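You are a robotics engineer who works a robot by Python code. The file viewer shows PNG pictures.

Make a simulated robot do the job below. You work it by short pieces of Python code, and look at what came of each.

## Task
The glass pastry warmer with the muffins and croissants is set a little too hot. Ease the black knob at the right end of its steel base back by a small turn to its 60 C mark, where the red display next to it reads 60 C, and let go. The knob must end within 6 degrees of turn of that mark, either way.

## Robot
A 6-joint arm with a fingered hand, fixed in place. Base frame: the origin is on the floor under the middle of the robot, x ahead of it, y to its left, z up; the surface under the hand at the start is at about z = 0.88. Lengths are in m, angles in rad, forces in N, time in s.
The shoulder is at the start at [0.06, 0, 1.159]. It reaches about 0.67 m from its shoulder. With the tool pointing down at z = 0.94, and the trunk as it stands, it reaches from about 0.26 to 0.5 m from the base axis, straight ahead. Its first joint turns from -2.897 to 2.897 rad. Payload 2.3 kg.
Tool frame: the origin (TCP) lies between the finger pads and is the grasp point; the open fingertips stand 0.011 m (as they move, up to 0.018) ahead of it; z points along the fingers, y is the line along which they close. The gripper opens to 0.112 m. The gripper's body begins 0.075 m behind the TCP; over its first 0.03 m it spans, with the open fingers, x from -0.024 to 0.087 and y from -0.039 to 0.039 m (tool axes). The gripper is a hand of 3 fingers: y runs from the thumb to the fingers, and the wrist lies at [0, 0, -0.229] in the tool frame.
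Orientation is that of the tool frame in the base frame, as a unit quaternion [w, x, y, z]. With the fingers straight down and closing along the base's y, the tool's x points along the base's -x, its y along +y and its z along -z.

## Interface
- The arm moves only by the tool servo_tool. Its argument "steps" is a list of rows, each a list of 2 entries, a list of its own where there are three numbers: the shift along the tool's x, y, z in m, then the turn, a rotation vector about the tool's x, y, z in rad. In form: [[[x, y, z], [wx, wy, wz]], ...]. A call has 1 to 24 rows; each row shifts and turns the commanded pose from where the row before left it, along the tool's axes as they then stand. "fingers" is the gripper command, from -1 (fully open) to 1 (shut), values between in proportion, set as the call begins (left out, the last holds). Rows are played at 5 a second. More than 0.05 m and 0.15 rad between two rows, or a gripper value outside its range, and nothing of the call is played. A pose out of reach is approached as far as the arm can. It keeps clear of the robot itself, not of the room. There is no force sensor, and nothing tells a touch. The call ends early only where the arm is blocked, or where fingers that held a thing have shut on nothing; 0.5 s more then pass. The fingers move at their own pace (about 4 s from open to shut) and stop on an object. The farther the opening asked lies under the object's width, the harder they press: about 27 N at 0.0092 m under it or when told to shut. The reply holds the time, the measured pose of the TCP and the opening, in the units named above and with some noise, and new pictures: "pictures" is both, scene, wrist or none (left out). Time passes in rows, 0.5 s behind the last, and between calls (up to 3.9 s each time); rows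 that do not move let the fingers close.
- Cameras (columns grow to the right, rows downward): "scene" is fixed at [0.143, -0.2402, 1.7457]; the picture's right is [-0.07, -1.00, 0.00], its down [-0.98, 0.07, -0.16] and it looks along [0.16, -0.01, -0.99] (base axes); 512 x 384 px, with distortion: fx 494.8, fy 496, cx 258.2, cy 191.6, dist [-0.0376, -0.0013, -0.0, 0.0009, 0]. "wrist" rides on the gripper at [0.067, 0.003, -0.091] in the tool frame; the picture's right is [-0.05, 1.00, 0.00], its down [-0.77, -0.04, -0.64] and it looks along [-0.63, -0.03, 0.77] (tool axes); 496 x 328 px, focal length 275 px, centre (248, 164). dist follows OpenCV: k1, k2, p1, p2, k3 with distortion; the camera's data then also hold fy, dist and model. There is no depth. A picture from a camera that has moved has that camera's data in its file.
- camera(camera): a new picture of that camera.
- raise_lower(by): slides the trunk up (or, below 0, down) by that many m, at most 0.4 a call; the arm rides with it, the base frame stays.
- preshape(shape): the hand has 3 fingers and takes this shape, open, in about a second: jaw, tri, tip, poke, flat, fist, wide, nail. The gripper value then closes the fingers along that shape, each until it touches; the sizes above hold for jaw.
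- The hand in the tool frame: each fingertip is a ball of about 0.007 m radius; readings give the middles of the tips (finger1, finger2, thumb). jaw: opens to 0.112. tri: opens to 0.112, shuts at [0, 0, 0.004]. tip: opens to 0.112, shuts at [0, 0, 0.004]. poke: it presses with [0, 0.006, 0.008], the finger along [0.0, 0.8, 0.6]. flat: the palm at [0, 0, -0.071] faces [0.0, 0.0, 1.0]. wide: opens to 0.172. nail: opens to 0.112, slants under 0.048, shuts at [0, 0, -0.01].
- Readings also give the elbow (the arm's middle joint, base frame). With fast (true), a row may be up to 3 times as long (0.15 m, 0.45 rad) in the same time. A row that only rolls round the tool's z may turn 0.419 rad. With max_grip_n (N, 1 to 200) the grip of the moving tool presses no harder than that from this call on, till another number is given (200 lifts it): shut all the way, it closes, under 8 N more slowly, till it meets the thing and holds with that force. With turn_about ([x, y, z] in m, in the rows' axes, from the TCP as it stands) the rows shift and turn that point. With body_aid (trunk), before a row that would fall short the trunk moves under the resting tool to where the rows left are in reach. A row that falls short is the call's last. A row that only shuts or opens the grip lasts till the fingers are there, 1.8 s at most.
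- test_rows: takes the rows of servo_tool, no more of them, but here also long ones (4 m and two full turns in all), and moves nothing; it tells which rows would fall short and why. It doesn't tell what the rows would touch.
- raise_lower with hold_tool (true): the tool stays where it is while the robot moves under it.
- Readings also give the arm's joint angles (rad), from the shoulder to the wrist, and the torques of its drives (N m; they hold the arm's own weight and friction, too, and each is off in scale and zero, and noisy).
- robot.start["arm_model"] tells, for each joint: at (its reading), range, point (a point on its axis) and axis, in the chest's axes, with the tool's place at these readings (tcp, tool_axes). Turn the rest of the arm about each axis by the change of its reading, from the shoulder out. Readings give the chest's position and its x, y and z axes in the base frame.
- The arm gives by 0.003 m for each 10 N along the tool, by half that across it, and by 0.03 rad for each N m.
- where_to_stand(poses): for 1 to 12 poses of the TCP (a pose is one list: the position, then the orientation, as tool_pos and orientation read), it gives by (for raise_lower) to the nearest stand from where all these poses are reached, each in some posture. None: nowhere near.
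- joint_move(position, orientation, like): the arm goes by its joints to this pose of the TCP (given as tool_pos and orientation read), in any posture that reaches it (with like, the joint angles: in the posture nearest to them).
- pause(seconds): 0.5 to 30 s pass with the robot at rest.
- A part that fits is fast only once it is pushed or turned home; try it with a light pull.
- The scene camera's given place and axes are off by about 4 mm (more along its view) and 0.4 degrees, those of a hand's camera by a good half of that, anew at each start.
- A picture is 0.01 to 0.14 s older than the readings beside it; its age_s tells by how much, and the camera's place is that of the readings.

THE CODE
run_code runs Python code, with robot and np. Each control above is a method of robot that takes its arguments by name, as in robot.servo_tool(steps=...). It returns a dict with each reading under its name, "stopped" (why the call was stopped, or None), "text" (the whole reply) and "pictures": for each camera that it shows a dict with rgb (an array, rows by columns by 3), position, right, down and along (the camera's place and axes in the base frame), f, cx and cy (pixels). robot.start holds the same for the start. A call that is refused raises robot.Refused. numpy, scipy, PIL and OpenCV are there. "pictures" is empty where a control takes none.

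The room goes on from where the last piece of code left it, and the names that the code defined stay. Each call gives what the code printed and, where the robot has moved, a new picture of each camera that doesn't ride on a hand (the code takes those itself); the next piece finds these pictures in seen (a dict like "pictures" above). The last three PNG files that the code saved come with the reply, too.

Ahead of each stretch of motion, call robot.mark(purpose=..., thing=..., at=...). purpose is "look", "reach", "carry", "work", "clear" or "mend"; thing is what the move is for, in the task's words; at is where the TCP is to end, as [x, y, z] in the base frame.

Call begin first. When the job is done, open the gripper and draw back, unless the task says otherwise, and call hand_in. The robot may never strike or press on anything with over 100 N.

Request:
begin()

```text
The code runs in /workdir/runs/start0.
t: 0.0
tool_pos: [0.304, -0.145, 1.1035]
orientation: [0.0, 0.001, 1.0, 0.0]
width: 0.1118
shape: jaw
fingertips: [[0.0098, 0.0625, 0.0041], [-0.01, 0.0615, 0.0049], [-0.0007, -0.0623, 0.0039]]
joint angles: [0.538, 0.202, 0.0, 1.719, -0.415, 1.445, -2.522]
joint torques: [-0.06, -4.05, 0.31, -2.1, -0.02, 0.05, 0.01]
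elbow: [0.1274, -0.0376, 1.3765]
trunk travel left (down, up): [-0.514, 0.076]
chest position: [-0.001, 0.0019, 1.1589]
chest axes: [[1.0, 0.0, 0.0006], [0.0, 1.0, -0.0007], [-0.0006, 0.0007, 1.0]]
at 0 s; pictures: scene
```

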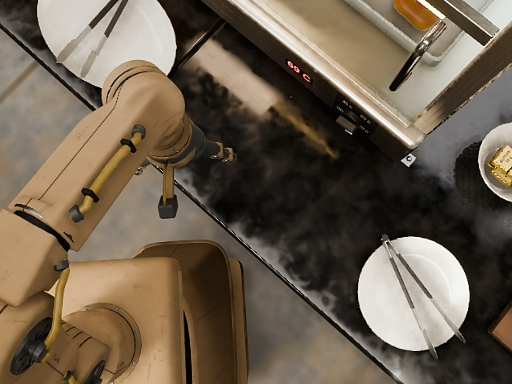

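```python
from PIL import Image
print(robot.start.keys())
print(robot.start['arm_model'])
s=robot.camera(camera='scene'); w=robot.camera(camera='wrist')
print(s['text']); print(w['text'])
S=s['pictures']['scene']; W=w['pictures']['wrist']
print({k:v for k,v in S.items() if k!='rgb'}); print({k:v for k,v in W.items() if k!='rgb'})
Image.fromarray(S['rgb']).resize((1536,1152),Image.LANCZOS).save('s.png')
Image.fromarray(S['rgb']).crop((270,40,430,180)).resize((1280,1120),Image.BICUBIC).save('sc.png')
Image.fromarray(W['rgb']).resize((1488,984),Image.LANCZOS).save('w.png')
```

```text
dict_keys(['stopped', 'text', 't', 'tool_pos', 'orientation', 'width', 'shape', 'fingertips', 'joint angles', 'joint torques', 'elbow', 'trunk travel left (down, up)', 'chest position', 'chest axes', 'pictures', 'arm_model'])
{'at': [0.53721, 0.20246, 0.0, 1.7195, -0.41452, 1.44478, -2.52235], 'range': [[-2.86234, 2.86234], [-1.46608, 2.05949], [0.0, 0.0], [0.03491, 2.56563], [-2.86234, 2.86234], [-2.86234, 2.86234], [-3.00197, 3.00197]], 'point': [[0.0607, -0.0007, -0.1412], [0.0608, -0.0008, 0.0001], [0.0726, -0.008, 0.0673], [0.1257, -0.0396, 0.2181], [0.189, -0.0773, 0.223], [0.3049, -0.1463, 0.1734], [0.3049, -0.1462, 0.1034]], 'axis': [[-0.0006, 0.0007, -1.0], [0.5117, 0.8592, 0.0003], [0.0, 0.0, 0.0], [0.5117, 0.8592, 0.0003], [0.8065, -0.4802, -0.3448], [0.7057, 0.5024, -0.4996], [0.0001, 0.001, -1.0]], 'slides': [False, False, False, False, False, False, False], 'tcp': [0.3049, -0.1461, -0.0553], 'tool_axes': [[-1.0, 0.001, -0.0001], [0.001, 1.0, 0.001], [0.0001, 0.001, -1.0]]}
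taken
taken
{'position': array([ 0.143 , -0.2402,  1.7457]), 'right': array([-0.0703, -0.9975,  0.    ]), 'down': array([-0.9842,  0.0693, -0.1629]), 'along': array([ 0.1625, -0.0115, -0.9866]), 'f': 494.8, 'cx': 258.2, 'cy': 191.6, 'fy': 496.0, 'dist': array([-0.0376, -0.0013, -0.    ,  0.0009,  0.    ]), 'model': 'radial', 'age_s': 0.097}
{'position': array([ 0.2364, -0.1406,  1.1938]), 'right': array([ 4.720e-02,  9.989e-01, -9.000e-04]), 'down': array([ 0.7701, -0.0359,  0.6369]), 'along': array([ 0.6362, -0.0307, -0.7709]), 'f': 275.3, 'cx': 248.0, 'cy': 164.0, 'age_s': 0.082}
at 0 s; pictures: s.png, sc.png, w.png
```

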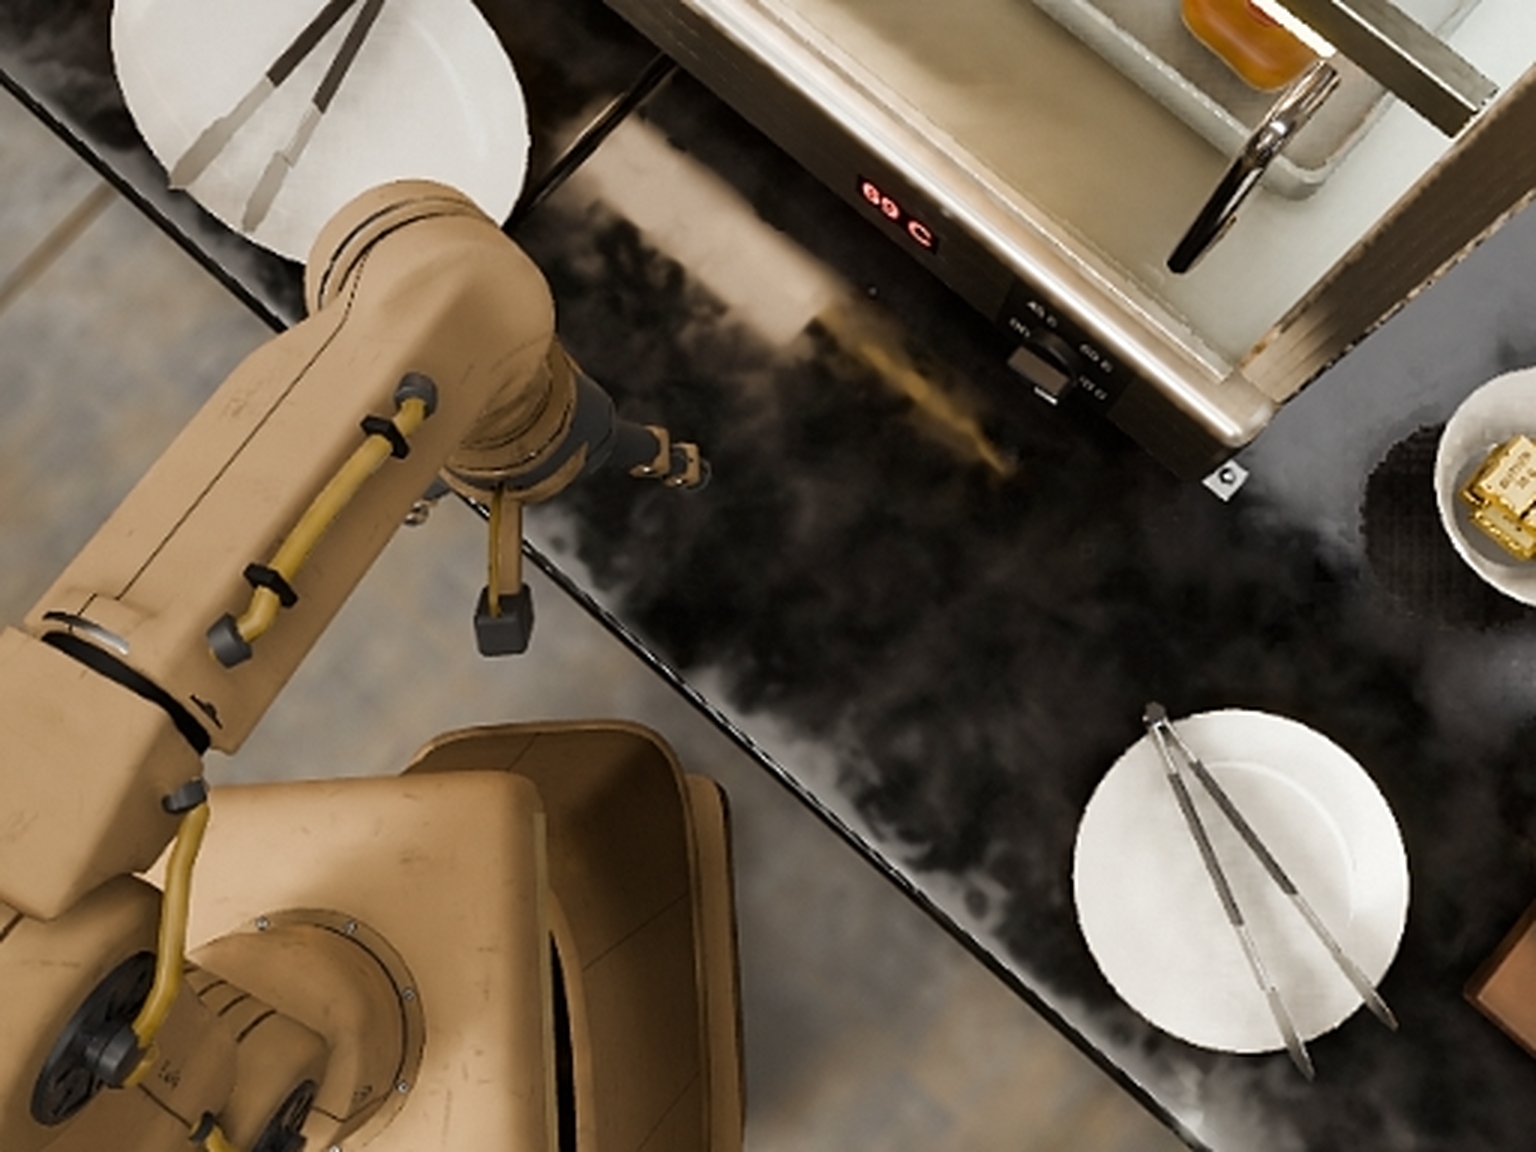

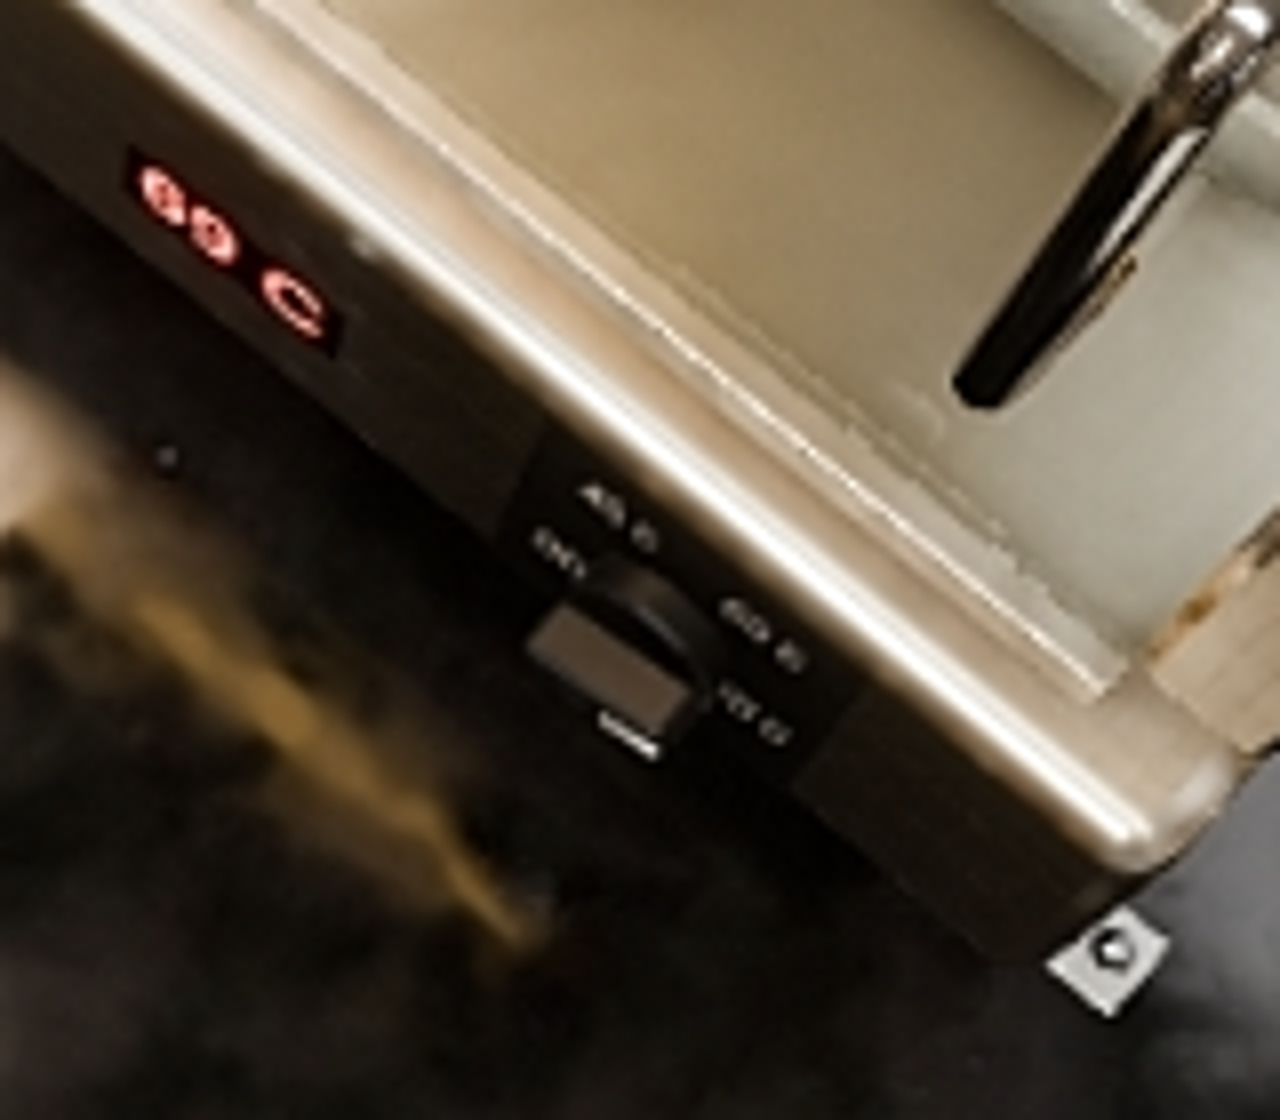

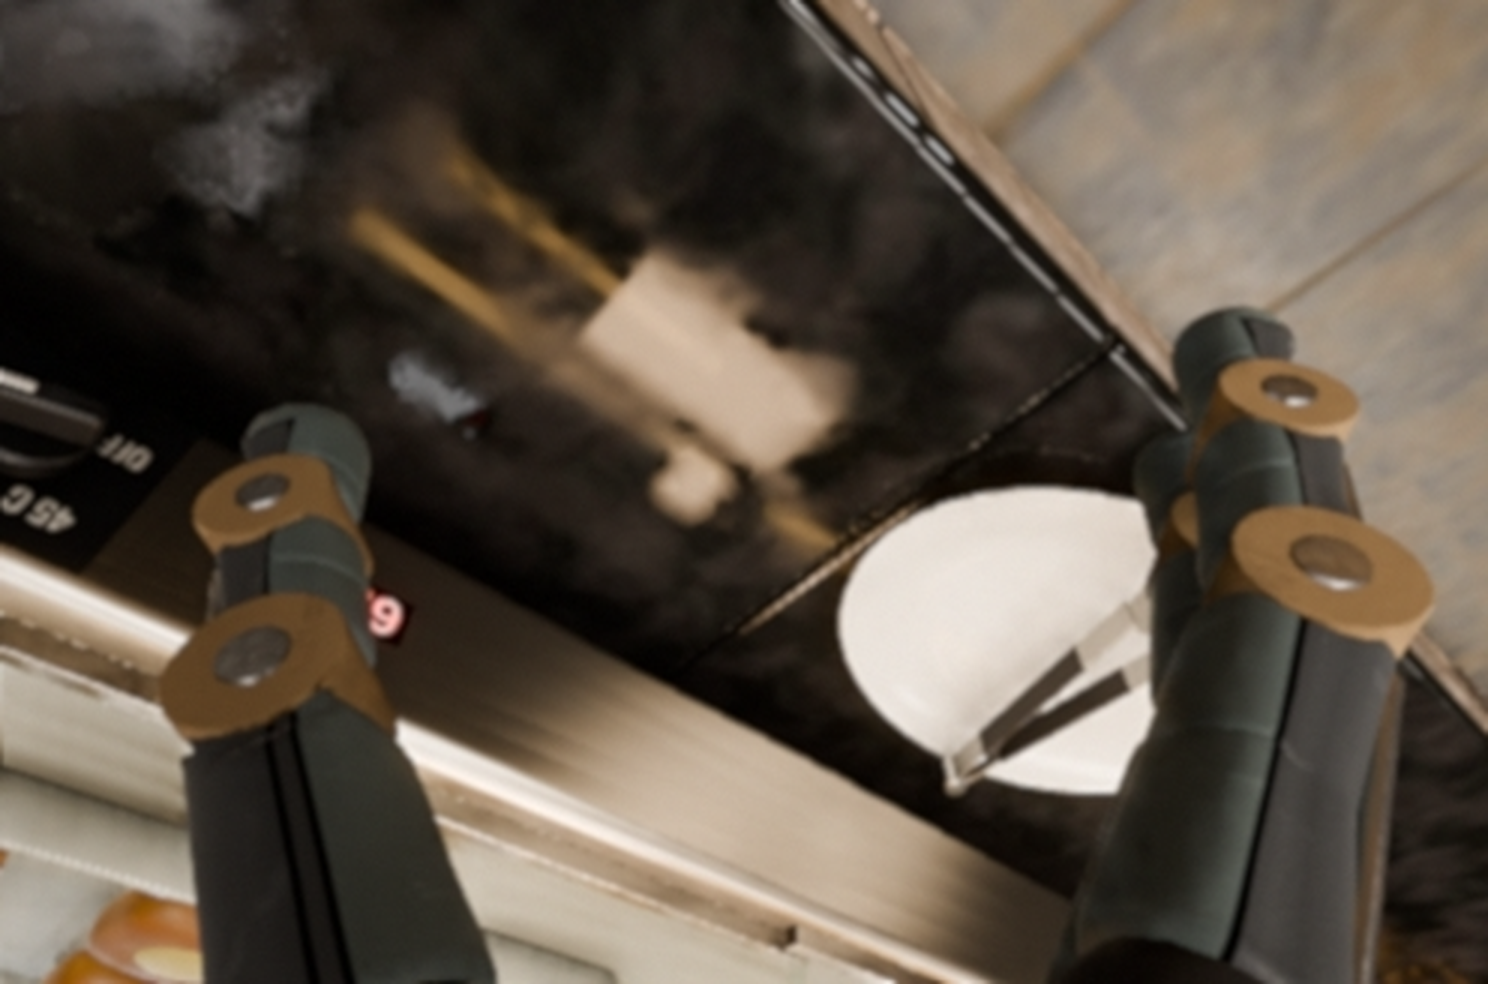

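```python
import cv2
from scipy.spatial.transform import Rotation as Rot
def avg(cam,n=8):
    ps=[robot.camera(camera=cam)['pictures'][cam] for _ in range(n)]
    P=dict(ps[0]); P['rgb']=np.mean([p['rgb'].astype(float) for p in ps],0)
    for k in ['position','right','down','along']: P[k]=np.mean([p[k] for p in ps],0)
    return P
def crop(P,box,sc,name,gamma=0.6,grid=10):
    im=(255*(np.clip(P['rgb'],0,255)/255.)**gamma).astype(np.uint8)
    x0,y0,x1,y1=box
    c=cv2.resize(im[y0:y1,x0:x1],None,fx=sc,fy=sc,interpolation=cv2.INTER_CUBIC)
    if grid:
        for x in range((x0//grid+1)*grid,x1,grid):
            X=int((x-x0+.5)*sc); cv2.line(c,(X,0),(X,12),(0,255,0),1); cv2.putText(c,str(x),(X-12,26),0,.4,(0,255,0),1)
        for y in range((y0//grid+1)*grid,y1,grid):
            Y=int((y-y0+.5)*sc); cv2.line(c,(0,Y),(12,Y),(0,255,0),1); cv2.putText(c,str(y),(14,Y+4),0,.4,(0,255,0),1)
    Image.fromarray(c).save(name); return c
def ray(P,u,v):
    if 'dist' in P:
        K=np.array([[P['f'],0,P['cx']],[0,P['fy'],P['cy']],[0,0,1]])
        x,y=cv2.undistortPoints(np.array([[[u,v]]],float),K,P['dist'])[0,0]
    else: x,y=(u-P['cx'])/P['f'],(v-P['cy'])/P['f']
    d=P['along']+x*P['right']+y*P['down']; return P['position'],d/np.linalg.norm(d)
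def proj(P,X):
    X=np.atleast_2d(X)-P['position']; c=np.stack([X@P['right'],X@P['down'],X@P['along']],1)
    if 'dist' in P:
        K=np.array([[P['f'],0,P['cx']],[0,P['fy'],P['cy']],[0,0,1]])
        return cv2.projectPoints(c,np.zeros(3),np.zeros(3),K,P['dist'])[0][:,0]
    return np.stack([P['cx']+P['f']*c[:,0]/c[:,2],P['cy']+P['f']*c[:,1]/c[:,2]],1)
def onz(P,u,v,z):
    o,d=ray(P,u,v); return o+d*(z-o[2])/d[2]
def tri(*rs):
    A=sum(np.eye(3)-np.outer(d,d) for o,d in rs); b=sum((np.eye(3)-np.outer(d,d))@o for o,d in rs)
    X=np.linalg.solve(A,b); return X,[float(np.linalg.norm(np.cross(X-o,d))) for o,d in rs]
S0=avg('scene'); W0=avg('wrist')
crop(S0,(320,85,390,150),16,'a.png'); crop(W0,(0,105,80,205),12,'b.png')
```

```text
at 0 s; pictures: a.png, b.png
```

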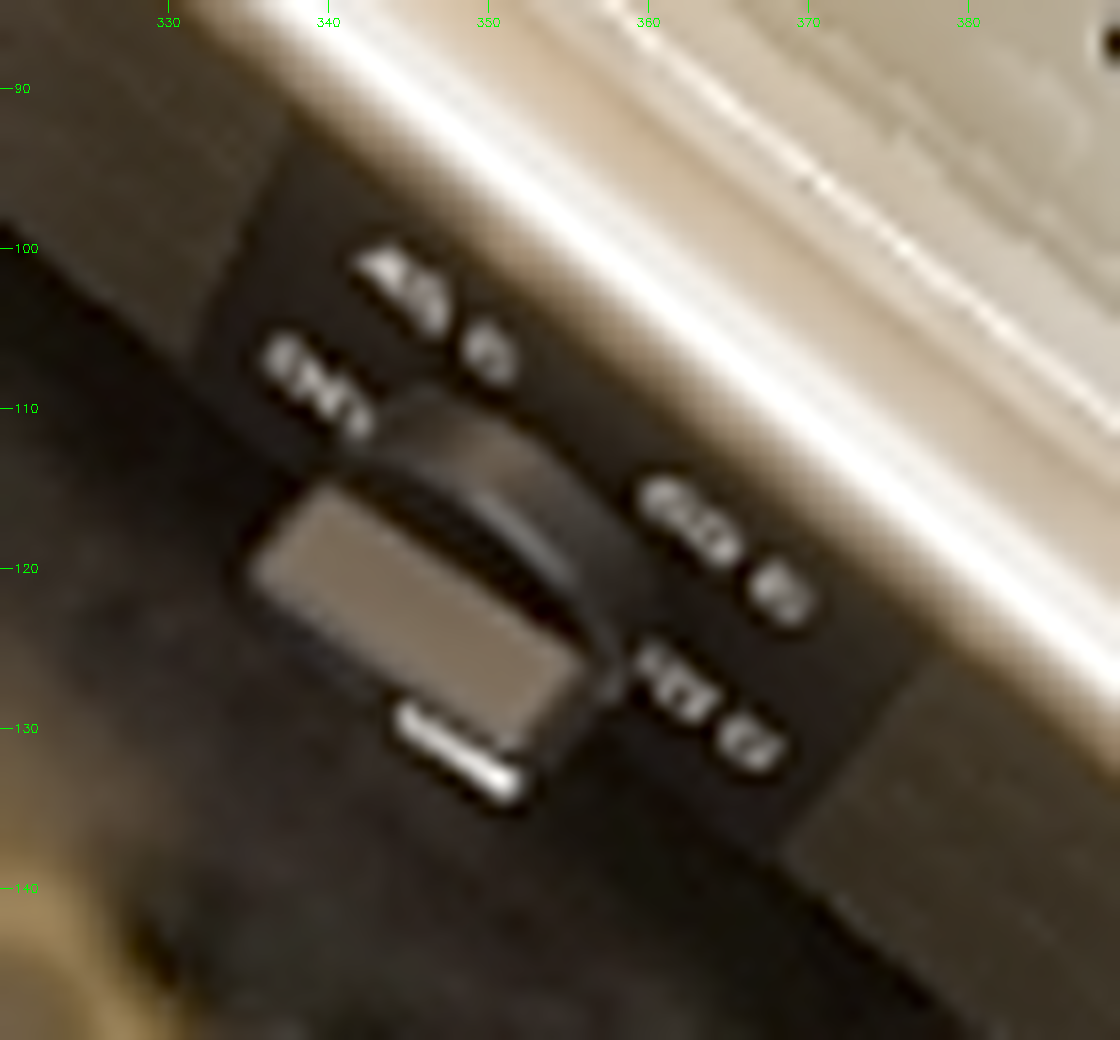

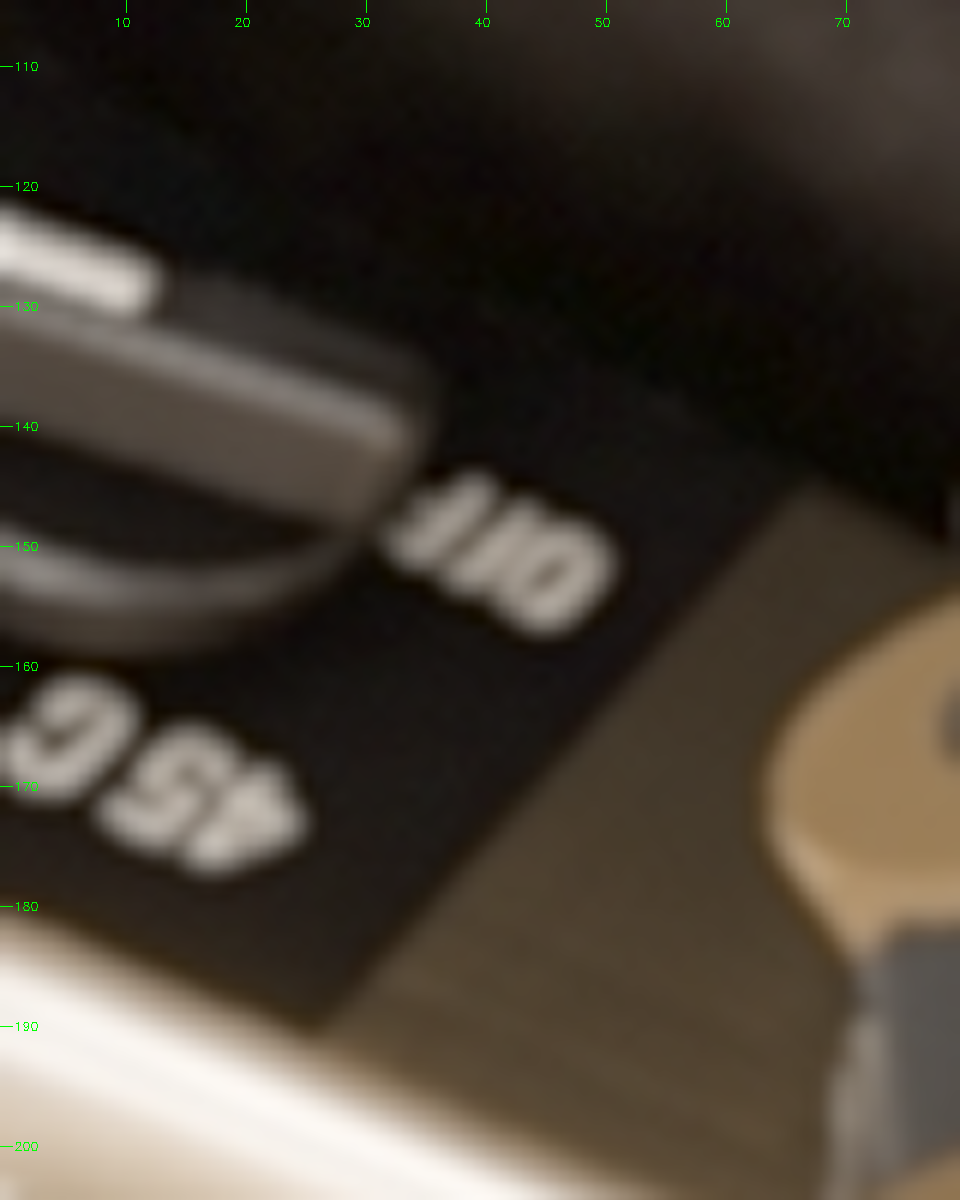

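```python
np.set_printoptions(precision=4,suppress=True)
F={'O':((337.6,107.3),(46,152.7)),'C45':((350.1,106.6),(5.3,166)),'4':((343.3,101.2),(20,172.5)),'pBL':((331,107.5),(67.5,144.5)),'pTL':((338,92),(26,191)),
'ptr_in':((344.4,129.1),(12.5,128.5)),'barTLF':((335,120.3),(34,140)),'barTLB':((339.6,114.6),(29,149)),'6':((290.0,64),(128,204.5))}
for k,(a,b) in F.items(): print(k,*tri(ray(S0,*a),ray(W0,*b)))
crop(S0,(180,0,450,190),5,'a.png',grid=20); crop(W0,(0,0,496,328),3,'b.png',grid=20)
```

```text
O [ 0.4193 -0.3941  0.9303] [0.005547386591140646, 0.005547386591140832]
C45 [ 0.4056 -0.4072  0.9707] [0.005426073760100581, 0.005426073760100588]
4 [ 0.4153 -0.3968  0.971 ] [0.005266705687668921, 0.005266705687668966]
pBL [ 0.4295 -0.3882  0.9   ] [0.005252703583105591, 0.005252703583105445]
pTL [ 0.4257 -0.3857  0.9885] [0.005911662822227795, 0.0059116628222278846]
ptr_in [ 0.3763 -0.3998  0.9436] [0.005607862808935244, 0.005607862808935275]
barTLF [ 0.3923 -0.3853  0.9435] [0.00528815686118226, 0.005288156861182296]
barTLB [ 0.4005 -0.393   0.9482] [0.00558688495210269, 0.005586884952102552]
6 [ 0.4953 -0.315   0.9483] [0.0060938773315255546, 0.006093877331525659]
at 0 s; pictures: a.png, b.png
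```

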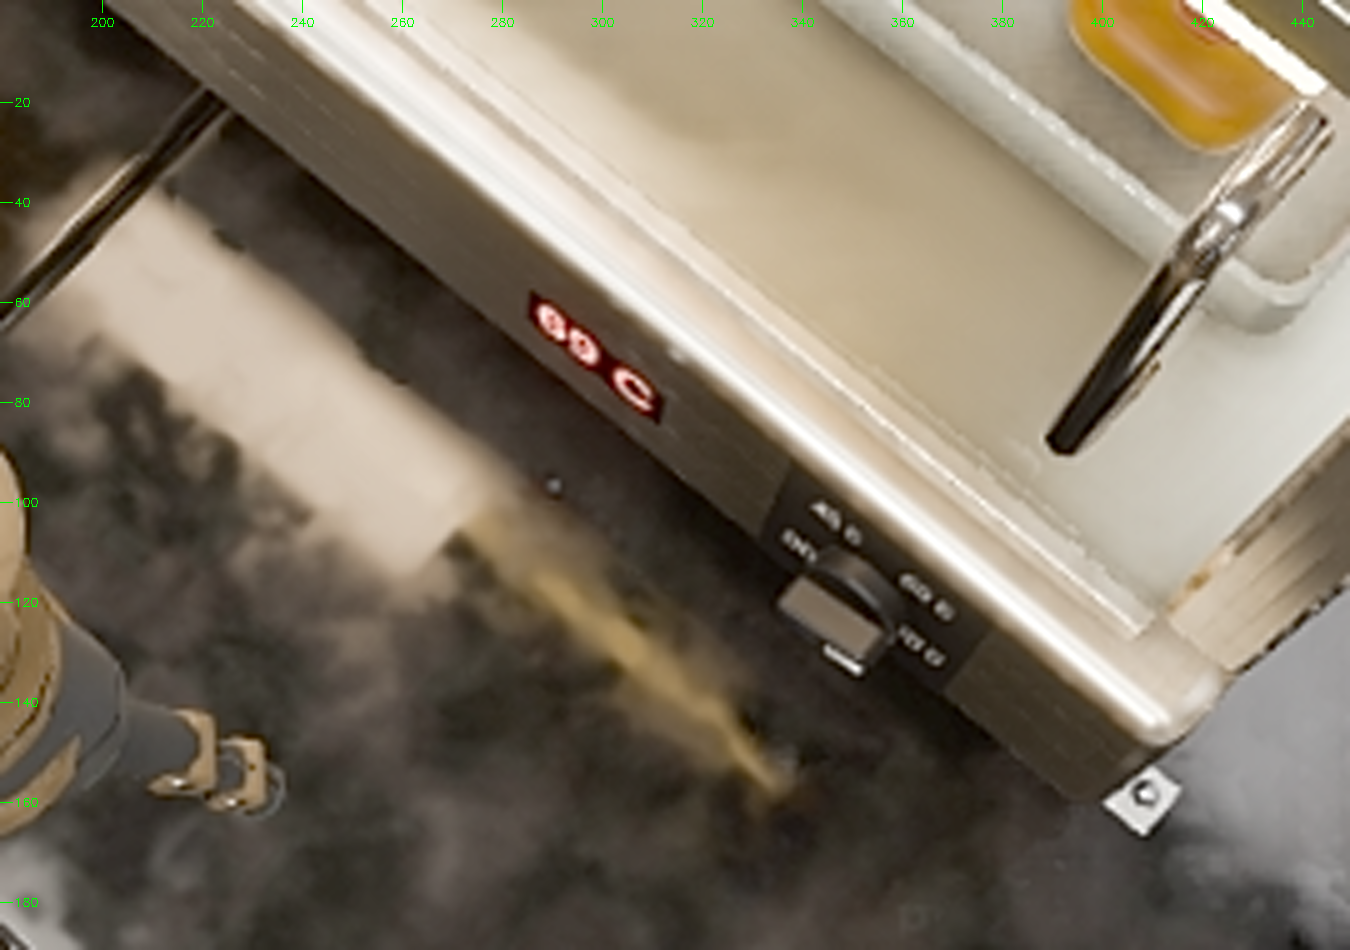

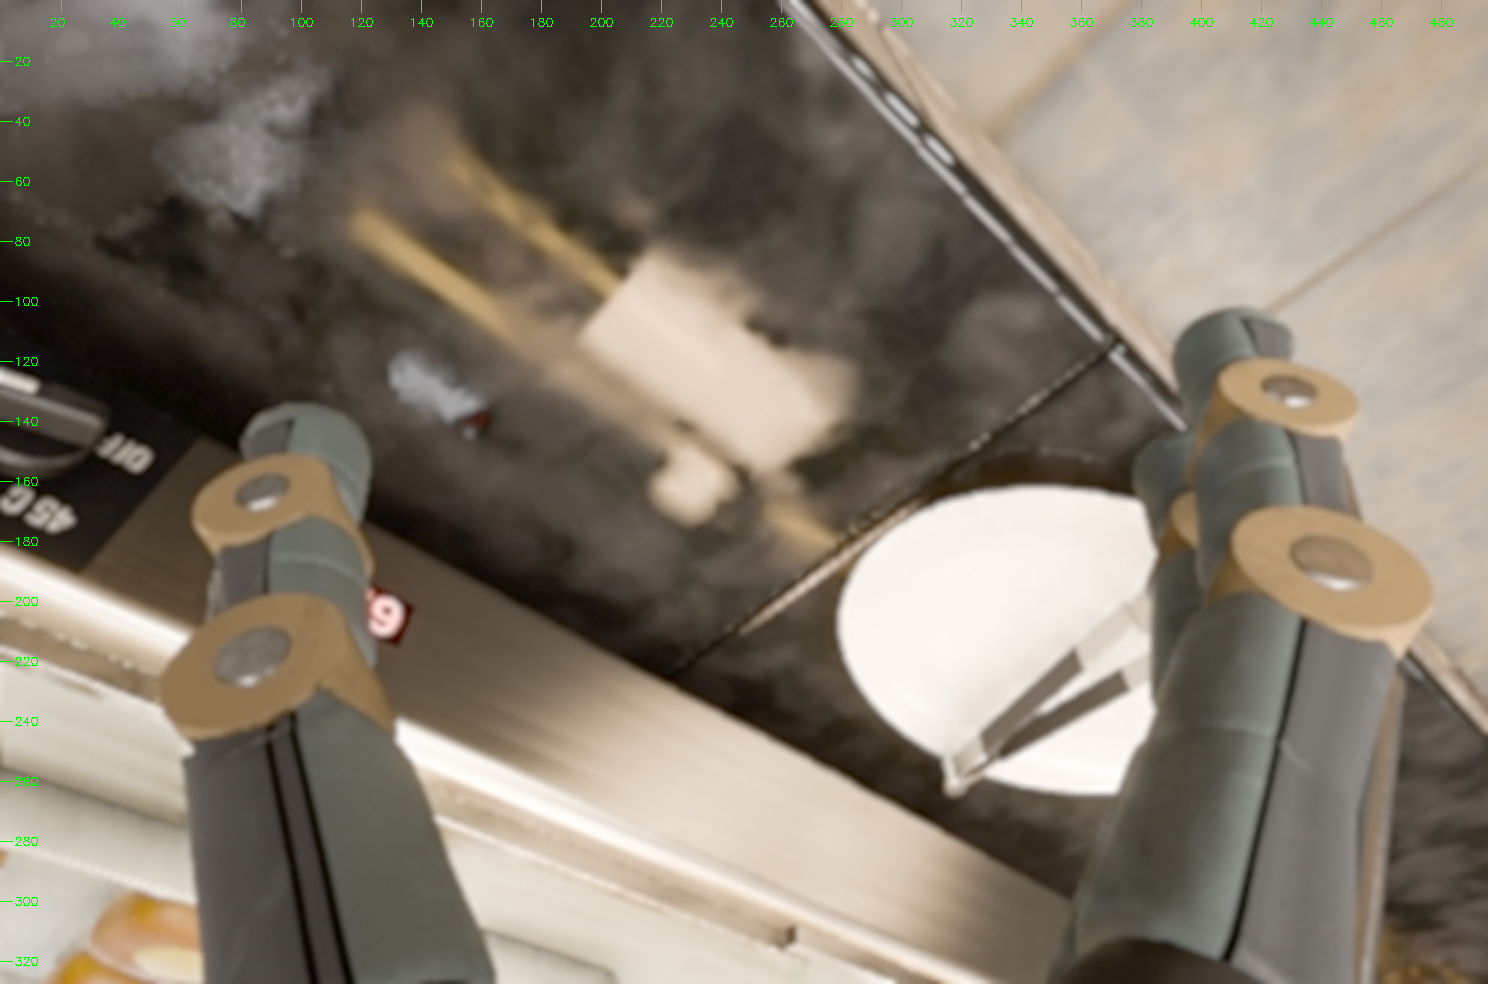

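```python
def hd(a,b): d=b-a; return np.degrees(np.arctan2(d[1],d[0]))
a=onz(S0,200.5,0,0.895); b=onz(S0,368,138,0.895); print(a,b,hd(a,b))
a=onz(W0,67.5,144.5,0.895); b=onz(W0,356,299,0.895); print(a,b,hd(b,a))
a=onz(S0,0,24,0.88); b=onz(S0,400,383,0.88); print('counter',a,b,hd(a,b))
a=onz(S0,238,2,0.99); b=onz(S0,410,143,0.99); print('top',a,b,hd(a,b))
yaw=np.radians(-43.5)
n=np.array([np.cos(yaw),np.sin(yaw),0]); r=np.array([n[1],-n[0],0]); up=np.array([0,0,1.])
def onp(P,u,v,p0,n):
    o,d=ray(P,u,v); return o+d*((p0-o)@n)/(d@n)
o,d=ray(S0,343.3,101.2); p0=o+d*((np.array([0.4153,-0.3968,0.971])-o)@d)
def loc(X): return np.array([(X-p0)@r,X[2],(X-p0)@n])
for k,uv in {'O':(337.6,107.3),'4':(343.3,101.2),'C45':(350.1,106.6),'6':(360.8,115.8),'C60':(368.2,121.6),'7':(360.3,125.8),'C75':(366.3,130.7),'pBL':(331,107.5),'pTL':(338,92),'pTR':(378,125.3),'pBR':(368,137.8)}.items():
    print(k,loc(onp(S0,*uv,p0,n)))
for dep in (0.025,0.03):
  for k,uv in {'ptr_in':(344.4,129.1),'ptr_out':(351.8,133.8),'TLF':(335,120.3),'TRF':(351.5,131)}.items():
    print(dep,k,loc(onp(S0,*uv,p0-dep*n,n)))
for k,(a,b) in F.items(): print(k,loc(tri(ray(S0,*a),ray(W0,*b))[0]))
print('plates',onz(S0,414,293,0.9),onz(S0,358,293,0.9),onz(S0,106,25,0.9),onz(S0,385,238,0.92))
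```

```text
[ 0.6529 -0.1676  0.895 ] [ 0.3655 -0.4515  0.895 ] -135.34954006894628
[ 0.4382 -0.3909  0.895 ] [0.9085 0.0831 0.895 ] -134.77847764641564
counter [0.6433 0.2195 0.88  ] [-0.0555 -0.465   0.88  ] -135.59782158787834
top [ 0.5877 -0.2378  0.99  ] [ 0.328  -0.4935  0.99  ] -135.4504181993389
O [-0.0042  0.9318  0.    ]
4 [0.     0.9699 0.    ]
C45 [ 0.0142  0.9694 -0.    ]
6 [ 0.0372  0.9662 -0.    ]
C60 [ 0.0526  0.9659 -0.    ]
7 [ 0.0458  0.9284 -0.    ]
C75 [ 0.059   0.9275 -0.    ]
pBL [-0.0148  0.9111 -0.    ]
pTL [-0.0145  0.9873 -0.    ]
pTR [0.0688 0.9792 0.    ]
pBR [0.0689 0.905  0.    ]
0.025 ptr_in [ 0.0288  0.937  -0.025 ]
0.025 ptr_out [ 0.0436  0.9413 -0.025 ]
0.025 TLF [ 0.0074  0.9429 -0.025 ]
0.025 TRF [ 0.0406  0.9514 -0.025 ]
0.03 ptr_in [ 0.0295  0.9515 -0.03  ]
0.03 ptr_out [ 0.0441  0.9557 -0.03  ]
0.03 TLF [ 0.0085  0.9573 -0.03  ]
0.03 TRF [ 0.0411  0.9656 -0.03  ]
O [-0.0096  0.9303  0.0028]
C45 [0.0093 0.9707 0.0019]
4 [-0.0049  0.971   0.0017]
pBL [-0.0209  0.9     0.0061]
pTL [-0.0201  0.9885  0.0016]
ptr_in [ 0.0241  0.9436 -0.0244]
barTLF [ 0.0026  0.9435 -0.0228]
barTLB [ 0.0025  0.9482 -0.0116]
6 [-0.1193  0.9483  0.0034]
plates [ 0.0917 -0.4995  0.9   ] [ 0.0987 -0.4052  0.9   ] [0.6131 0.0092 0.9   ] [ 0.186  -0.4554  0.92  ]
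at 0 s; pictures: none, as the robot has not moved
```

```python
from scipy.optimize import least_squares
from scipy.spatial.transform import Slerp
yaw=np.radians(-45.3)
n=np.array([np.cos(yaw),np.sin(yaw),0]); r=np.array([n[1],-n[0],0])
for k,uv in {'O':(337.6,107.3),'4':(343.3,101.2),'C45':(350.1,106.6),'6':(360.8,115.8),'C60':(368.2,121.6),'7':(360.3,125.8),'C75':(366.3,130.7),'pBL':(331,107.5),'pTL':(338,92),'pTR':(378,125.3),'pBR':(368,137.8)}.items():
    print(k,loc(onp(S0,*uv,p0,n)))
for dep in (0.027,):
  for k,uv in {'ptr_in':(344.4,129.1),'ptr_out':(351.8,133.8),'TLF':(335,120.3),'TRF':(351.5,131)}.items():
    print(dep,k,loc(onp(S0,*uv,p0-dep*n,n)))
AM=robot.start['arm_model']
def fk(q,chest=np.array([0,0,1.159])):
    R=np.eye(3); t=np.zeros(3); pts=[]
    for i in range(7):
        p=np.array(AM['point'][i]); a=np.array(AM['axis'][i]); pts.append(R@p+t+chest)
        Ri=Rot.from_rotvec(a*(q[i]-AM['at'][i])).as_matrix()
        t=t+R@(p-Ri@p); R=R@Ri
    return R@np.array(AM['tcp'])+t+chest, R@np.array(AM['tool_axes']).T, np.array(pts)
def ik(p,R,q0,chest=np.array([0,0,1.159])):
    idx=[0,1,3,4,5,6]
    def f(x):
        q=np.zeros(7); q[idx]=x; P,RR,_=fk(q,chest); return np.r_[P-p,0.2*Rot.from_matrix(RR.T@R).as_rotvec()]
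    s=least_squares(f,np.array(q0)[idx]); q=np.zeros(7); q[idx]=s.x; return q,np.linalg.norm(s.fun)
def Rk(ang,tilt=0):
    a=np.radians(ang); x=np.sin(a)*r+np.cos(a)*up; R=np.stack([x,np.cross(n,x),n],1)
    return Rot.from_rotvec(-r*np.radians(tilt)).as_matrix()@R
def q2R(q): return Rot.from_quat([q[1],q[2],q[3],q[0]]).as_matrix()
def R2q(R): q=Rot.from_matrix(R).as_quat(); return [q[3],q[0],q[1],q[2]]
def rows(poses):
    return [[(R0.T@(p1-p0_)).tolist(),Rot.from_matrix(R0.T@R1).as_rotvec().tolist()] for (p0_,R0),(p1,R1) in zip(poses[:-1],poses[1:])]
def line(pa,Ra,pb,Rb,N):
    sl=Slerp([0,1],Rot.from_matrix([Ra,Rb])); return [(pa+(pb-pa)*t,sl(t).as_matrix()) for t in np.linspace(0,1,N+1)]
K=np.array([0.3763,-0.3998,0.9445])-0.002*r
pS=np.array(robot.start['tool_pos']); RS=q2R(robot.start['orientation']); qS=np.array(robot.start['joint angles'])
print(Rk(85,10))
for ang in (85,-95):
  for tilt in (0,10):
    Rg=Rk(ang,tilt); pre=K-0.06*Rg[:,2]
    print('==',ang,tilt,Rot.from_matrix(RS.T@Rg).magnitude())
    ps=line(pS,RS,pre,Rg,20); q=qS
    for i,(p,R) in enumerate(ps+[(K,Rg),(K,Rot.from_rotvec(-n*np.radians(45)).as_matrix()@Rg)]):
        q,e=ik(p,R,q)
        if i%5==0 or i>20: print(i,q,round(e,4),fk(q)[2][3:,2])
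    print(robot.test_rows(steps=rows(ps+[(K,Rg),(K,Rot.from_rotvec(-n*np.radians(45)).as_matrix()@Rg)]))['text'])
```

```text
O [-0.0043  0.9314 -0.    ]
4 [0.     0.9699 0.    ]
C45 [ 0.0143  0.9705 -0.    ]
6 [ 0.0373  0.9692 -0.    ]
C60 [0.0527 0.9701 0.    ]
7 [ 0.046   0.9323 -0.    ]
C75 [ 0.0591  0.9325 -0.    ]
pBL [-0.015   0.9098  0.    ]
pTL [-0.0147  0.9861 -0.    ]
pTR [0.0688 0.9846 0.    ]
pBR [0.0689 0.911  0.    ]
0.027 ptr_in [ 0.0301  0.9455 -0.027 ]
0.027 ptr_out [ 0.0448  0.9511 -0.027 ]
0.027 TLF [ 0.0088  0.9494 -0.027 ]
0.027 TRF [ 0.0418  0.9608 -0.027 ]
[[-0.6974 -0.1836  0.6927]
 [-0.7115  0.0617 -0.7   ]
 [ 0.0858 -0.9811 -0.1736]]
== 85 0 1.7491081577122367
0 [ 0.5348  0.1965  0.      1.7285 -0.4138  1.4403 -2.5169] 0.0 [1.3775 1.3822 1.3322 1.2622]
5 [ 0.4952  0.1269  0.      2.115  -0.6056  0.712  -2.1077] 0.0 [1.3822 1.3637 1.2742 1.2097]
10 [ 0.5454  0.3138  0.      2.4412 -2.4681  0.5701 -0.3704] 0.0 [1.3673 1.3161 1.183  1.1343]
15 [ 0.7502  0.8794  0.      2.4179 -3.4449  1.6096 -0.393 ] 0.0 [1.2817 1.2103 1.0684 1.0426]
20 [ 1.036   1.4457  0.      1.87   -4.1454  2.1641 -0.8848] 0.0 [1.1576 1.086  0.9444 0.9444]
21 [ 0.9843  1.4726  0.      1.5656 -3.8858  1.7719 -0.6169] 0.0 [1.1514 1.0874 0.9444 0.9444]
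22 [ 0.9845  1.4726  0.      1.5656 -3.886   1.7719 -1.4022] 0.0 [1.1514 1.0874 0.9444 0.9445]
would fall short: row 12, 13, 14, 15, 16, 17, 18, 19, 20, 21, 22 (row 12: joint 4 at its end (1 is at the shoulder); short by 0.006 m and 0.035 rad; another posture of the arm reaches the last pose; with body_aid the robot looks for a place from which the rows are in reach)
fingertips at the last pose, as now bent (base frame): [[0.343, -0.44, 0.912], [0.352, -0.431, 0.897], [0.415, -0.367, 0.985]]
== 85 10 1.6053231369329157
0 [ 0.5348  0.1965  0.      1.7285 -0.4138  1.4403 -2.5169] 0.0 [1.3775 1.3822 1.3322 1.2622]
5 [ 0.5193  0.1425  0.      2.0601 -0.5349  0.7774 -2.2377] 0.0 [1.3812 1.3655 1.2805 1.215 ]
10 [ 0.5832  0.2692  0.      2.3599 -2.1268  0.3776 -0.6706] 0.0 [1.3716 1.3274 1.2021 1.1492]
15 [ 0.7702  0.7031  0.      2.4168 -3.321   1.2234 -0.2928] 0.0 [1.314  1.2472 1.1035 1.0694]
20 [ 1.0313  1.2264  0.      2.045  -3.9623  1.8447 -0.7016] 0.0 [1.2079 1.1371 0.9946 0.9824]
21 [ 0.982   1.3061  0.      1.7063 -3.7789  1.5099 -0.5015] 0.0 [1.1897 1.1267 0.9841 0.972 ]
22 [ 0.8841  1.3509  0.      1.6863 -3.5881  1.605  -1.3612] 0.0 [1.1795 1.1155 0.9725 0.9639]
would fall short: row 13, 14, 15, 16, 17, 18, 19, 20, 21, 22 (row 13: joint 4 at its end (1 is at the shoulder); short by 0.008 m and 0.052 rad; another posture of the arm reaches the last pose; with body_aid the robot looks for a place from which the rows are in reach)
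fingertips at the last pose, as now bent (base frame): [[0.336, -0.432, 0.912], [0.345, -0.423, 0.897], [0.422, -0.376, 0.984]]
== -95 0 2.536820339458488
0 [ 0.5348  0.1965  0.      1.7285 -0.4138  1.4403 -2.5169] 0.0 [1.3775 1.3822 1.3322 1.2622]
5 [ 0.9533  0.1974  0.      2.0521  0.3824  0.8839 -2.7456] 0.0 [1.3775 1.3584 1.2681 1.2055]
10 [ 1.2358  0.4831  0.      2.2595  1.4333  0.929  -3.6409] 0.0 [1.3476 1.2971 1.1646 1.1216]
15 [ 1.276   0.9901  0.      2.2154  1.8147  1.5958 -4.1337] 0.0 [1.2593 1.1901 1.0466 1.0276]
20 [ 1.0361  1.4452  0.      1.8705  2.138   2.164  -4.0264] 0.0 [1.1577 1.0861 0.9445 0.9446]
21 [ 0.9844  1.4721  0.      1.5661  2.3975  1.7719 -3.7585] 0.0 [1.1515 1.0875 0.9445 0.9446]
22 [ 0.9842  1.4721  0.      1.5661  2.3976  1.772  -4.5439] 0.0 [1.1515 1.0875 0.9445 0.9445]
would fall short: row 7, 8, 9, 10, 11, 12, 13, 14, 15, 16, 17, 18, 19, 20, 21, 22 (row 7: joint 6 at its end (1 is at the shoulder); short by 0.003 m and 0.035 rad; another posture of the arm reaches the last pose; with body_aid the robot looks for a place from which the rows are in reach)
fingertips at the last pose, as now bent (base frame): [[0.42, -0.364, 0.977], [0.411, -0.373, 0.992], [0.347, -0.435, 0.904]]
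== -95 10 2.4845989530778505
0 [ 0.5348  0.1965  0.      1.7285 -0.4138  1.4403 -2.5169] 0.0 [1.3775 1.3822 1.3322 1.2622]
5 [ 0.9171  0.1963  0.      2.0142  0.2819  0.9048 -2.6091] 0.0 [1.3776 1.3613 1.2754 1.2114]
10 [ 1.1751  0.4064  0.      2.2331  1.3568  0.7853 -3.3624] 0.0 [1.3573 1.3125 1.1865 1.1384]
15 [ 1.2236  0.8141  0.      2.2727  1.9651  1.3153 -3.9115] 0.0 [1.2942 1.2284 1.0849 1.0565]
20 [ 1.0314  1.2259  0.      2.0453  2.3212  1.8443 -3.843 ] 0.0 [1.208  1.1372 0.9947 0.9825]
21 [ 0.982   1.3057  0.      1.7066  2.5046  1.5096 -3.643 ] 0.0 [1.1898 1.1268 0.9843 0.9721]
22 [ 0.8838  1.3505  0.      1.6866  2.6956  1.6049 -4.5027] 0.0 [1.1796 1.1156 0.9726 0.964 ]
would fall short: row 9, 10, 11, 12, 13, 14, 15, 16, 17, 18, 19, 20, 21, 22 (row 9: joint 6 at its end (1 is at the shoulder); short by 0.01 m and 0.087 rad; another posture of the arm reaches the last pose; with body_aid the robot looks for a place from which the rows are in reach)
fingertips at the last pose, as now bent (base frame): [[0.427, -0.372, 0.975], [0.418, -0.381, 0.991], [0.34, -0.427, 0.904]]
at 0 s; pictures: scene
```

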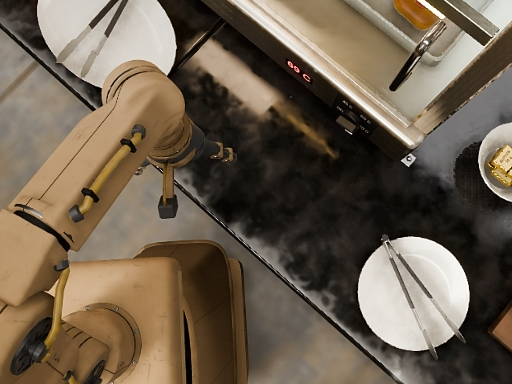

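```python
def knuck(P,p,R,uv,x): return R.T@(onp(P,*uv,p+R[:,0]*x,R[:,0])-p)
for uv,x in [((87,163.5),.01),((84,218),.011),((429,130),.02),((443,187),.021)]: print(knuck(W0,pS,RS,uv,x))
print('tips',proj(W0,pS+np.array([[.01,.063,.004],[-.01,.063,.004],[0,-.064,.003]])@RS.T), proj(S0,pS+np.array([[.01,.063,.004],[-.01,.063,.004],[0,-.064,.003]])@RS.T))
# seam / edge consistency
for z in (0.87,0.88,0.89):
    print(z,'seam r',onz(S0,200,43.5,z)@r,onz(W0,300,172,z)@r,'edge n',onz(S0,230,232,z)@n,onz(W0,325,65,z)@n)
def path(pre,Rg,bul,N=20):
    out=[]
    sl=Slerp([0,1],Rot.from_matrix([RS,Rg]))
    for t in np.linspace(0,1,N+1):
        s=0.5*t+0.5*(3*t*t-2*t**3)
        R=sl(s).as_matrix(); ax=np.cross(R[:,2],r); ax/=np.linalg.norm(ax)
        out.append((pS+(pre-pS)*s,Rot.from_rotvec(ax*bul*np.sin(np.pi*s)).as_matrix()@R))
    return out
Rg=Rk(71,7); pre=K-0.055*n+0.025*up
for bul in (-0.5,-0.6,-0.7,-0.8):
    ps=path(pre,Rg,bul,22); q=qS; Q=[]
    for p,R in ps: q,e=ik(p,R,q); Q.append(q)
    Q=np.array(Q); rw=np.array(rows(ps))
    print(bul,Q.min(0),Q.max(0),np.abs(np.diff(Q,axis=0)).max(0),np.linalg.norm(rw[:,1],axis=1).max(),np.linalg.norm(rw[:,1],axis=1).sum())
for q0 in ([1,1.3,0,1.9,2.3,1.8,-1],[1,1.3,0,1.9,-2.3,-1.8,0]):
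    qg,e=ik(pre,Rg,q0); print('goal',qg,e)
    T=[fk(qS+(qg-qS)*t) for t in np.linspace(0,1,9)]
    print(np.array([np.r_[t[0],t[1][:,2]] for t in T]), sum(Rot.from_matrix(a[1].T@b[1]).magnitude() for a,b in zip(T[:-1],T[1:])))
```

```text
[ 0.01   -0.0538 -0.0172]
[ 0.011  -0.0427 -0.0423]
[ 0.02    0.0569 -0.0194]
[ 0.021   0.0472 -0.0446]
tips [[404.9738 118.6989]
 [390.4438 158.7251]
 [ 94.8591 152.2135]] [[132.3773 167.2537]
 [132.0002 152.7072]
 [226.5216 153.3782]]
0.87 seam r -0.2981820676425097 -0.3207712871230976 edge n 0.29271806315000176 0.2908409099791494
0.88 seam r -0.2940083420459156 -0.31299995955315685 edge n 0.2924737033575637 0.29008056420372613
0.89 seam r -0.2898346164493213 -0.3052286319832162 edge n 0.29222934356512553 0.28932021842830297
-0.5 [ 0.5348  0.1067  0.      1.7285 -0.4138  0.4653 -7.2525] [ 1.108   1.2145  0.      2.3854  2.295   1.8996 -2.5169] [0.0583 0.1028 0.     0.0675 0.4237 0.1697 0.5565] 0.12671691437642715 2.080841120775308
-0.6 [ 0.5348  0.1145  0.      1.7285 -0.4138  0.6181 -7.2525] [ 1.1782  1.2145  0.      2.3271  2.295   1.8996 -2.5169] [0.0686 0.0937 0.     0.0648 0.2877 0.1468 0.4336] 0.13125827717500235 2.2076600189782147
-0.7 [ 0.5348  0.1222  0.      1.7285 -0.4138  0.7634 -7.2525] [ 1.2394  1.2145  0.      2.2616  2.295   1.8996 -2.5169] [0.0781 0.0846 0.     0.0631 0.2249 0.134  0.3677] 0.13550047456187395 2.34737616593364
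-0.8 [ 0.5348  0.1269  0.      1.7285 -0.4138  0.8792 -7.2525] [ 1.2895  1.2145  0.      2.2037  2.295   1.8996 -2.5169] [0.087  0.077  0.     0.0624 0.1995 0.1285 0.3399] 0.13943169571093256 2.4968228788938536
goal [ 1.029   1.2145  0.      2.0436  2.295   1.8996 -0.9693] 3.5518580182188406e-10
[[ 0.3048 -0.1464  1.1039  0.0006  0.0003 -1.    ]
 [ 0.3185 -0.0838  1.0759  0.0414  0.3792 -0.9244]
 [ 0.3485 -0.0397  1.0749  0.1876  0.6623 -0.7254]
 [ 0.391  -0.0288  1.0882  0.4186  0.7807 -0.4641]
 [ 0.4344 -0.0576  1.1003  0.6799  0.7018 -0.2127]
 [ 0.463  -0.122   1.0978  0.8972  0.4403 -0.0347]
 [ 0.4615 -0.2079  1.0732  0.9978  0.0569  0.0335]
 [ 0.4202 -0.2943  1.0274  0.9339 -0.3574 -0.0078]
 [ 0.339  -0.3593  0.9695  0.6982 -0.7055 -0.1219]] 4.618567066002037
goal [ 1.029   1.2145  0.      2.0436 -3.9884  1.8996 -0.9693] 8.12352643723768e-12
[[ 0.3048 -0.1464  1.1039  0.0006  0.0003 -1.    ]
 [ 0.2266 -0.223   1.0805 -0.3603 -0.2296 -0.9041]
 [ 0.1672 -0.2937  1.0903 -0.6052 -0.4479 -0.6581]
 [ 0.1416 -0.3566  1.1139 -0.6716 -0.6521 -0.3517]
 [ 0.1529 -0.4081  1.1298 -0.5507 -0.8305 -0.0841]
 [ 0.1931 -0.4416  1.122  -0.2828 -0.9565  0.0709]
 [ 0.2474 -0.4484  1.0858  0.0619 -0.9941  0.0886]
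 [ 0.3001 -0.4214  1.0292  0.4086 -0.9127  0.0002]
 [ 0.339  -0.3593  0.9695  0.6982 -0.7055 -0.1219]] 3.1043682955039387
at 0 s; pictures: none, as the robot has not moved
```

```python
def turn(R,deg): return Rot.from_rotvec(n*np.radians(deg)).as_matrix()@R
for dz in (0,-0.06,-0.1,-0.13):
    ch=np.array([0,0,1.159+dz]); Rg=Rk(71,7); pre=K-0.055*n+0.025*up
    qg,e=ik(pre,Rg,[1,1.2,0,2,-2.7,-1.6,0.2],ch); q2,e2=ik(K+0.003*n,Rg,qg,ch); q3,e3=ik(K+0.003*n,turn(Rg,-35),q2,ch); q4,e4=ik(K-0.08*n+0.03*up,turn(Rg,-35),q3,ch)
    print('dz',dz,qg,q2,q3,q4,e+e2+e3+e4,sep='\n')
    T=[fk(qS+(qg-qS)*t,ch) for t in np.linspace(0,1,9)]
    print(np.array([np.r_[t[0],t[1][:,2],(t[0]-p0)@n] for t in T]), sum(Rot.from_matrix(a[1].T@b[1]).magnitude() for a,b in zip(T[:-1],T[1:])))
```

```text
dz
0
[ 1.0287 -3.3929  0.      4.7831 -2.354  -0.4441 -0.8873]
[ 0.981  -3.6072  0.      5.1716 -2.1    -0.2644 -1.2515]
[ 0.9259 -3.5929  0.      5.1761 -2.4698 -0.1249 -1.5589]
[ 0.9813 -3.2744  0.      4.6566 -2.6508 -0.3603 -1.2497]
2.5406746869745225e-11
[[ 0.3048 -0.1464  1.1039  0.0006  0.0003 -1.     -0.2541]
 [ 0.2281 -0.1909  1.1464  0.0662 -0.3761 -0.9242 -0.2764]
 [ 0.1642 -0.2096  1.1717  0.1452 -0.6734 -0.7249 -0.3081]
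 [ 0.1285 -0.2076  1.1729  0.2398 -0.8538 -0.462  -0.3346]
 [ 0.1295 -0.1981  1.1483  0.3521 -0.9129 -0.2065 -0.3407]
 [ 0.1661 -0.1976  1.1027  0.4771 -0.8786 -0.0212 -0.3153]
 [ 0.2266 -0.2212  1.0471  0.5975 -0.8001  0.0539 -0.2559]
 [ 0.2918 -0.2763  0.9972  0.6834 -0.7299  0.0118 -0.1709]
 [ 0.339  -0.3593  0.9695  0.6982 -0.7055 -0.1219 -0.0787]] 2.2803483554944437
dz
-0.06
[ 1.0288 -3.5146  0.      4.6156 -2.5448 -0.7371 -0.5036]
[ 0.9811 -3.679   0.      4.9795 -2.5514 -0.5033 -0.6516]
[ 0.926  -3.6602  0.      4.9777 -2.8515 -0.4144 -1.0215]
[ 0.9814 -3.4064  0.      4.4808 -2.7488 -0.7044 -0.9504]
6.306393878438437e-08
[[ 0.3048 -0.1464  1.0439  0.0006  0.0003 -1.     -0.2541]
 [ 0.2351 -0.2022  1.1001  0.106  -0.4315 -0.8959 -0.2634]
 [ 0.1772 -0.2232  1.1455  0.2199 -0.7469 -0.6275 -0.2893]
 [ 0.1465 -0.2127  1.1658  0.3392 -0.8943 -0.2919 -0.3184]
 [ 0.1524 -0.1879  1.1526  0.4675 -0.884   0.0022 -0.3318]
 [ 0.1933 -0.1741  1.108   0.6007 -0.781   0.171  -0.3128]
 [ 0.2547 -0.1944  1.0466  0.7145 -0.6755  0.1823 -0.2552]
 [ 0.3123 -0.2592  0.992   0.7641 -0.6421  0.0619 -0.1687]
 [ 0.339  -0.3593  0.9695  0.6982 -0.7055 -0.1219 -0.0787]] 2.59145824659481
dz
-0.1
[ 1.0289 -3.6372  0.      4.5432 -2.562  -0.9529 -0.3366]
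[ 0.9811 -3.7616  0.      4.8926 -2.621  -0.6858 -0.4674]
[ 0.926  -3.7402  0.      4.8867 -2.8563 -0.6113 -0.9074]
[ 0.9814 -3.5436  0.      4.4031 -2.7241 -0.9542 -0.818 ]
4.6269803983188054e-11
[[ 0.3048 -0.1464  1.0039  0.0006  0.0003 -1.     -0.2541]
 [ 0.2403 -0.2068  1.069   0.1393 -0.4592 -0.8774 -0.2566]
 [ 0.1856 -0.2263  1.1261  0.2776 -0.7769 -0.5652 -0.2811]
 [ 0.157  -0.2078  1.1559  0.4085 -0.8934 -0.1872 -0.3144]
 [ 0.1652 -0.1725  1.146   0.5398 -0.8328  0.1222 -0.3338]
 [ 0.2088 -0.152   1.0991  0.6725 -0.6889  0.2704 -0.3177]
 [ 0.2714 -0.1743  1.0342  0.7804 -0.5783  0.2376 -0.2578]
 [ 0.3249 -0.249   0.9812  0.8092 -0.5826  0.0761 -0.1671]
 [ 0.339  -0.3593  0.9695  0.6982 -0.7055 -0.1219 -0.0787]] 2.8044048414504843
dz
-0.13
[ 1.0289 -3.7486  0.      4.5114 -2.5475 -1.1167 -0.2301]
[ 0.9811 -3.8399  0.      4.8485 -2.6334 -0.8227 -0.3659]
[ 0.926  -3.8171  0.      4.8395 -2.8387 -0.7558 -0.8417]
[ 0.9814 -3.67    0.      4.3685 -2.6849 -1.1455 -0.7273]
3.4946533856361356e-09
[[ 0.3048 -0.1464  0.9739  0.0006  0.0003 -1.     -0.2541]
 [ 0.2438 -0.2093  1.0455  0.1651 -0.477  -0.8633 -0.2523]
 [ 0.191  -0.2265  1.1106  0.3206 -0.7928 -0.5183 -0.2772]
 [ 0.1633 -0.2011  1.1459  0.4568 -0.8827 -0.1107 -0.3147]
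 [ 0.1728 -0.1579  1.1367  0.5871 -0.7829  0.2058 -0.3387]
 [ 0.2188 -0.1337  1.0868  0.7181 -0.6106  0.334  -0.3236]
 [ 0.2831 -0.1595  1.0198  0.8226 -0.5018  0.2676 -0.2601]
 [ 0.3341 -0.2427  0.9703  0.8384 -0.5391  0.0801 -0.1651]
 [ 0.339  -0.3593  0.9695  0.6982 -0.7055 -0.1219 -0.0787]] 2.969814241043571
at 0 s; pictures: none, as the robot has not moved
```

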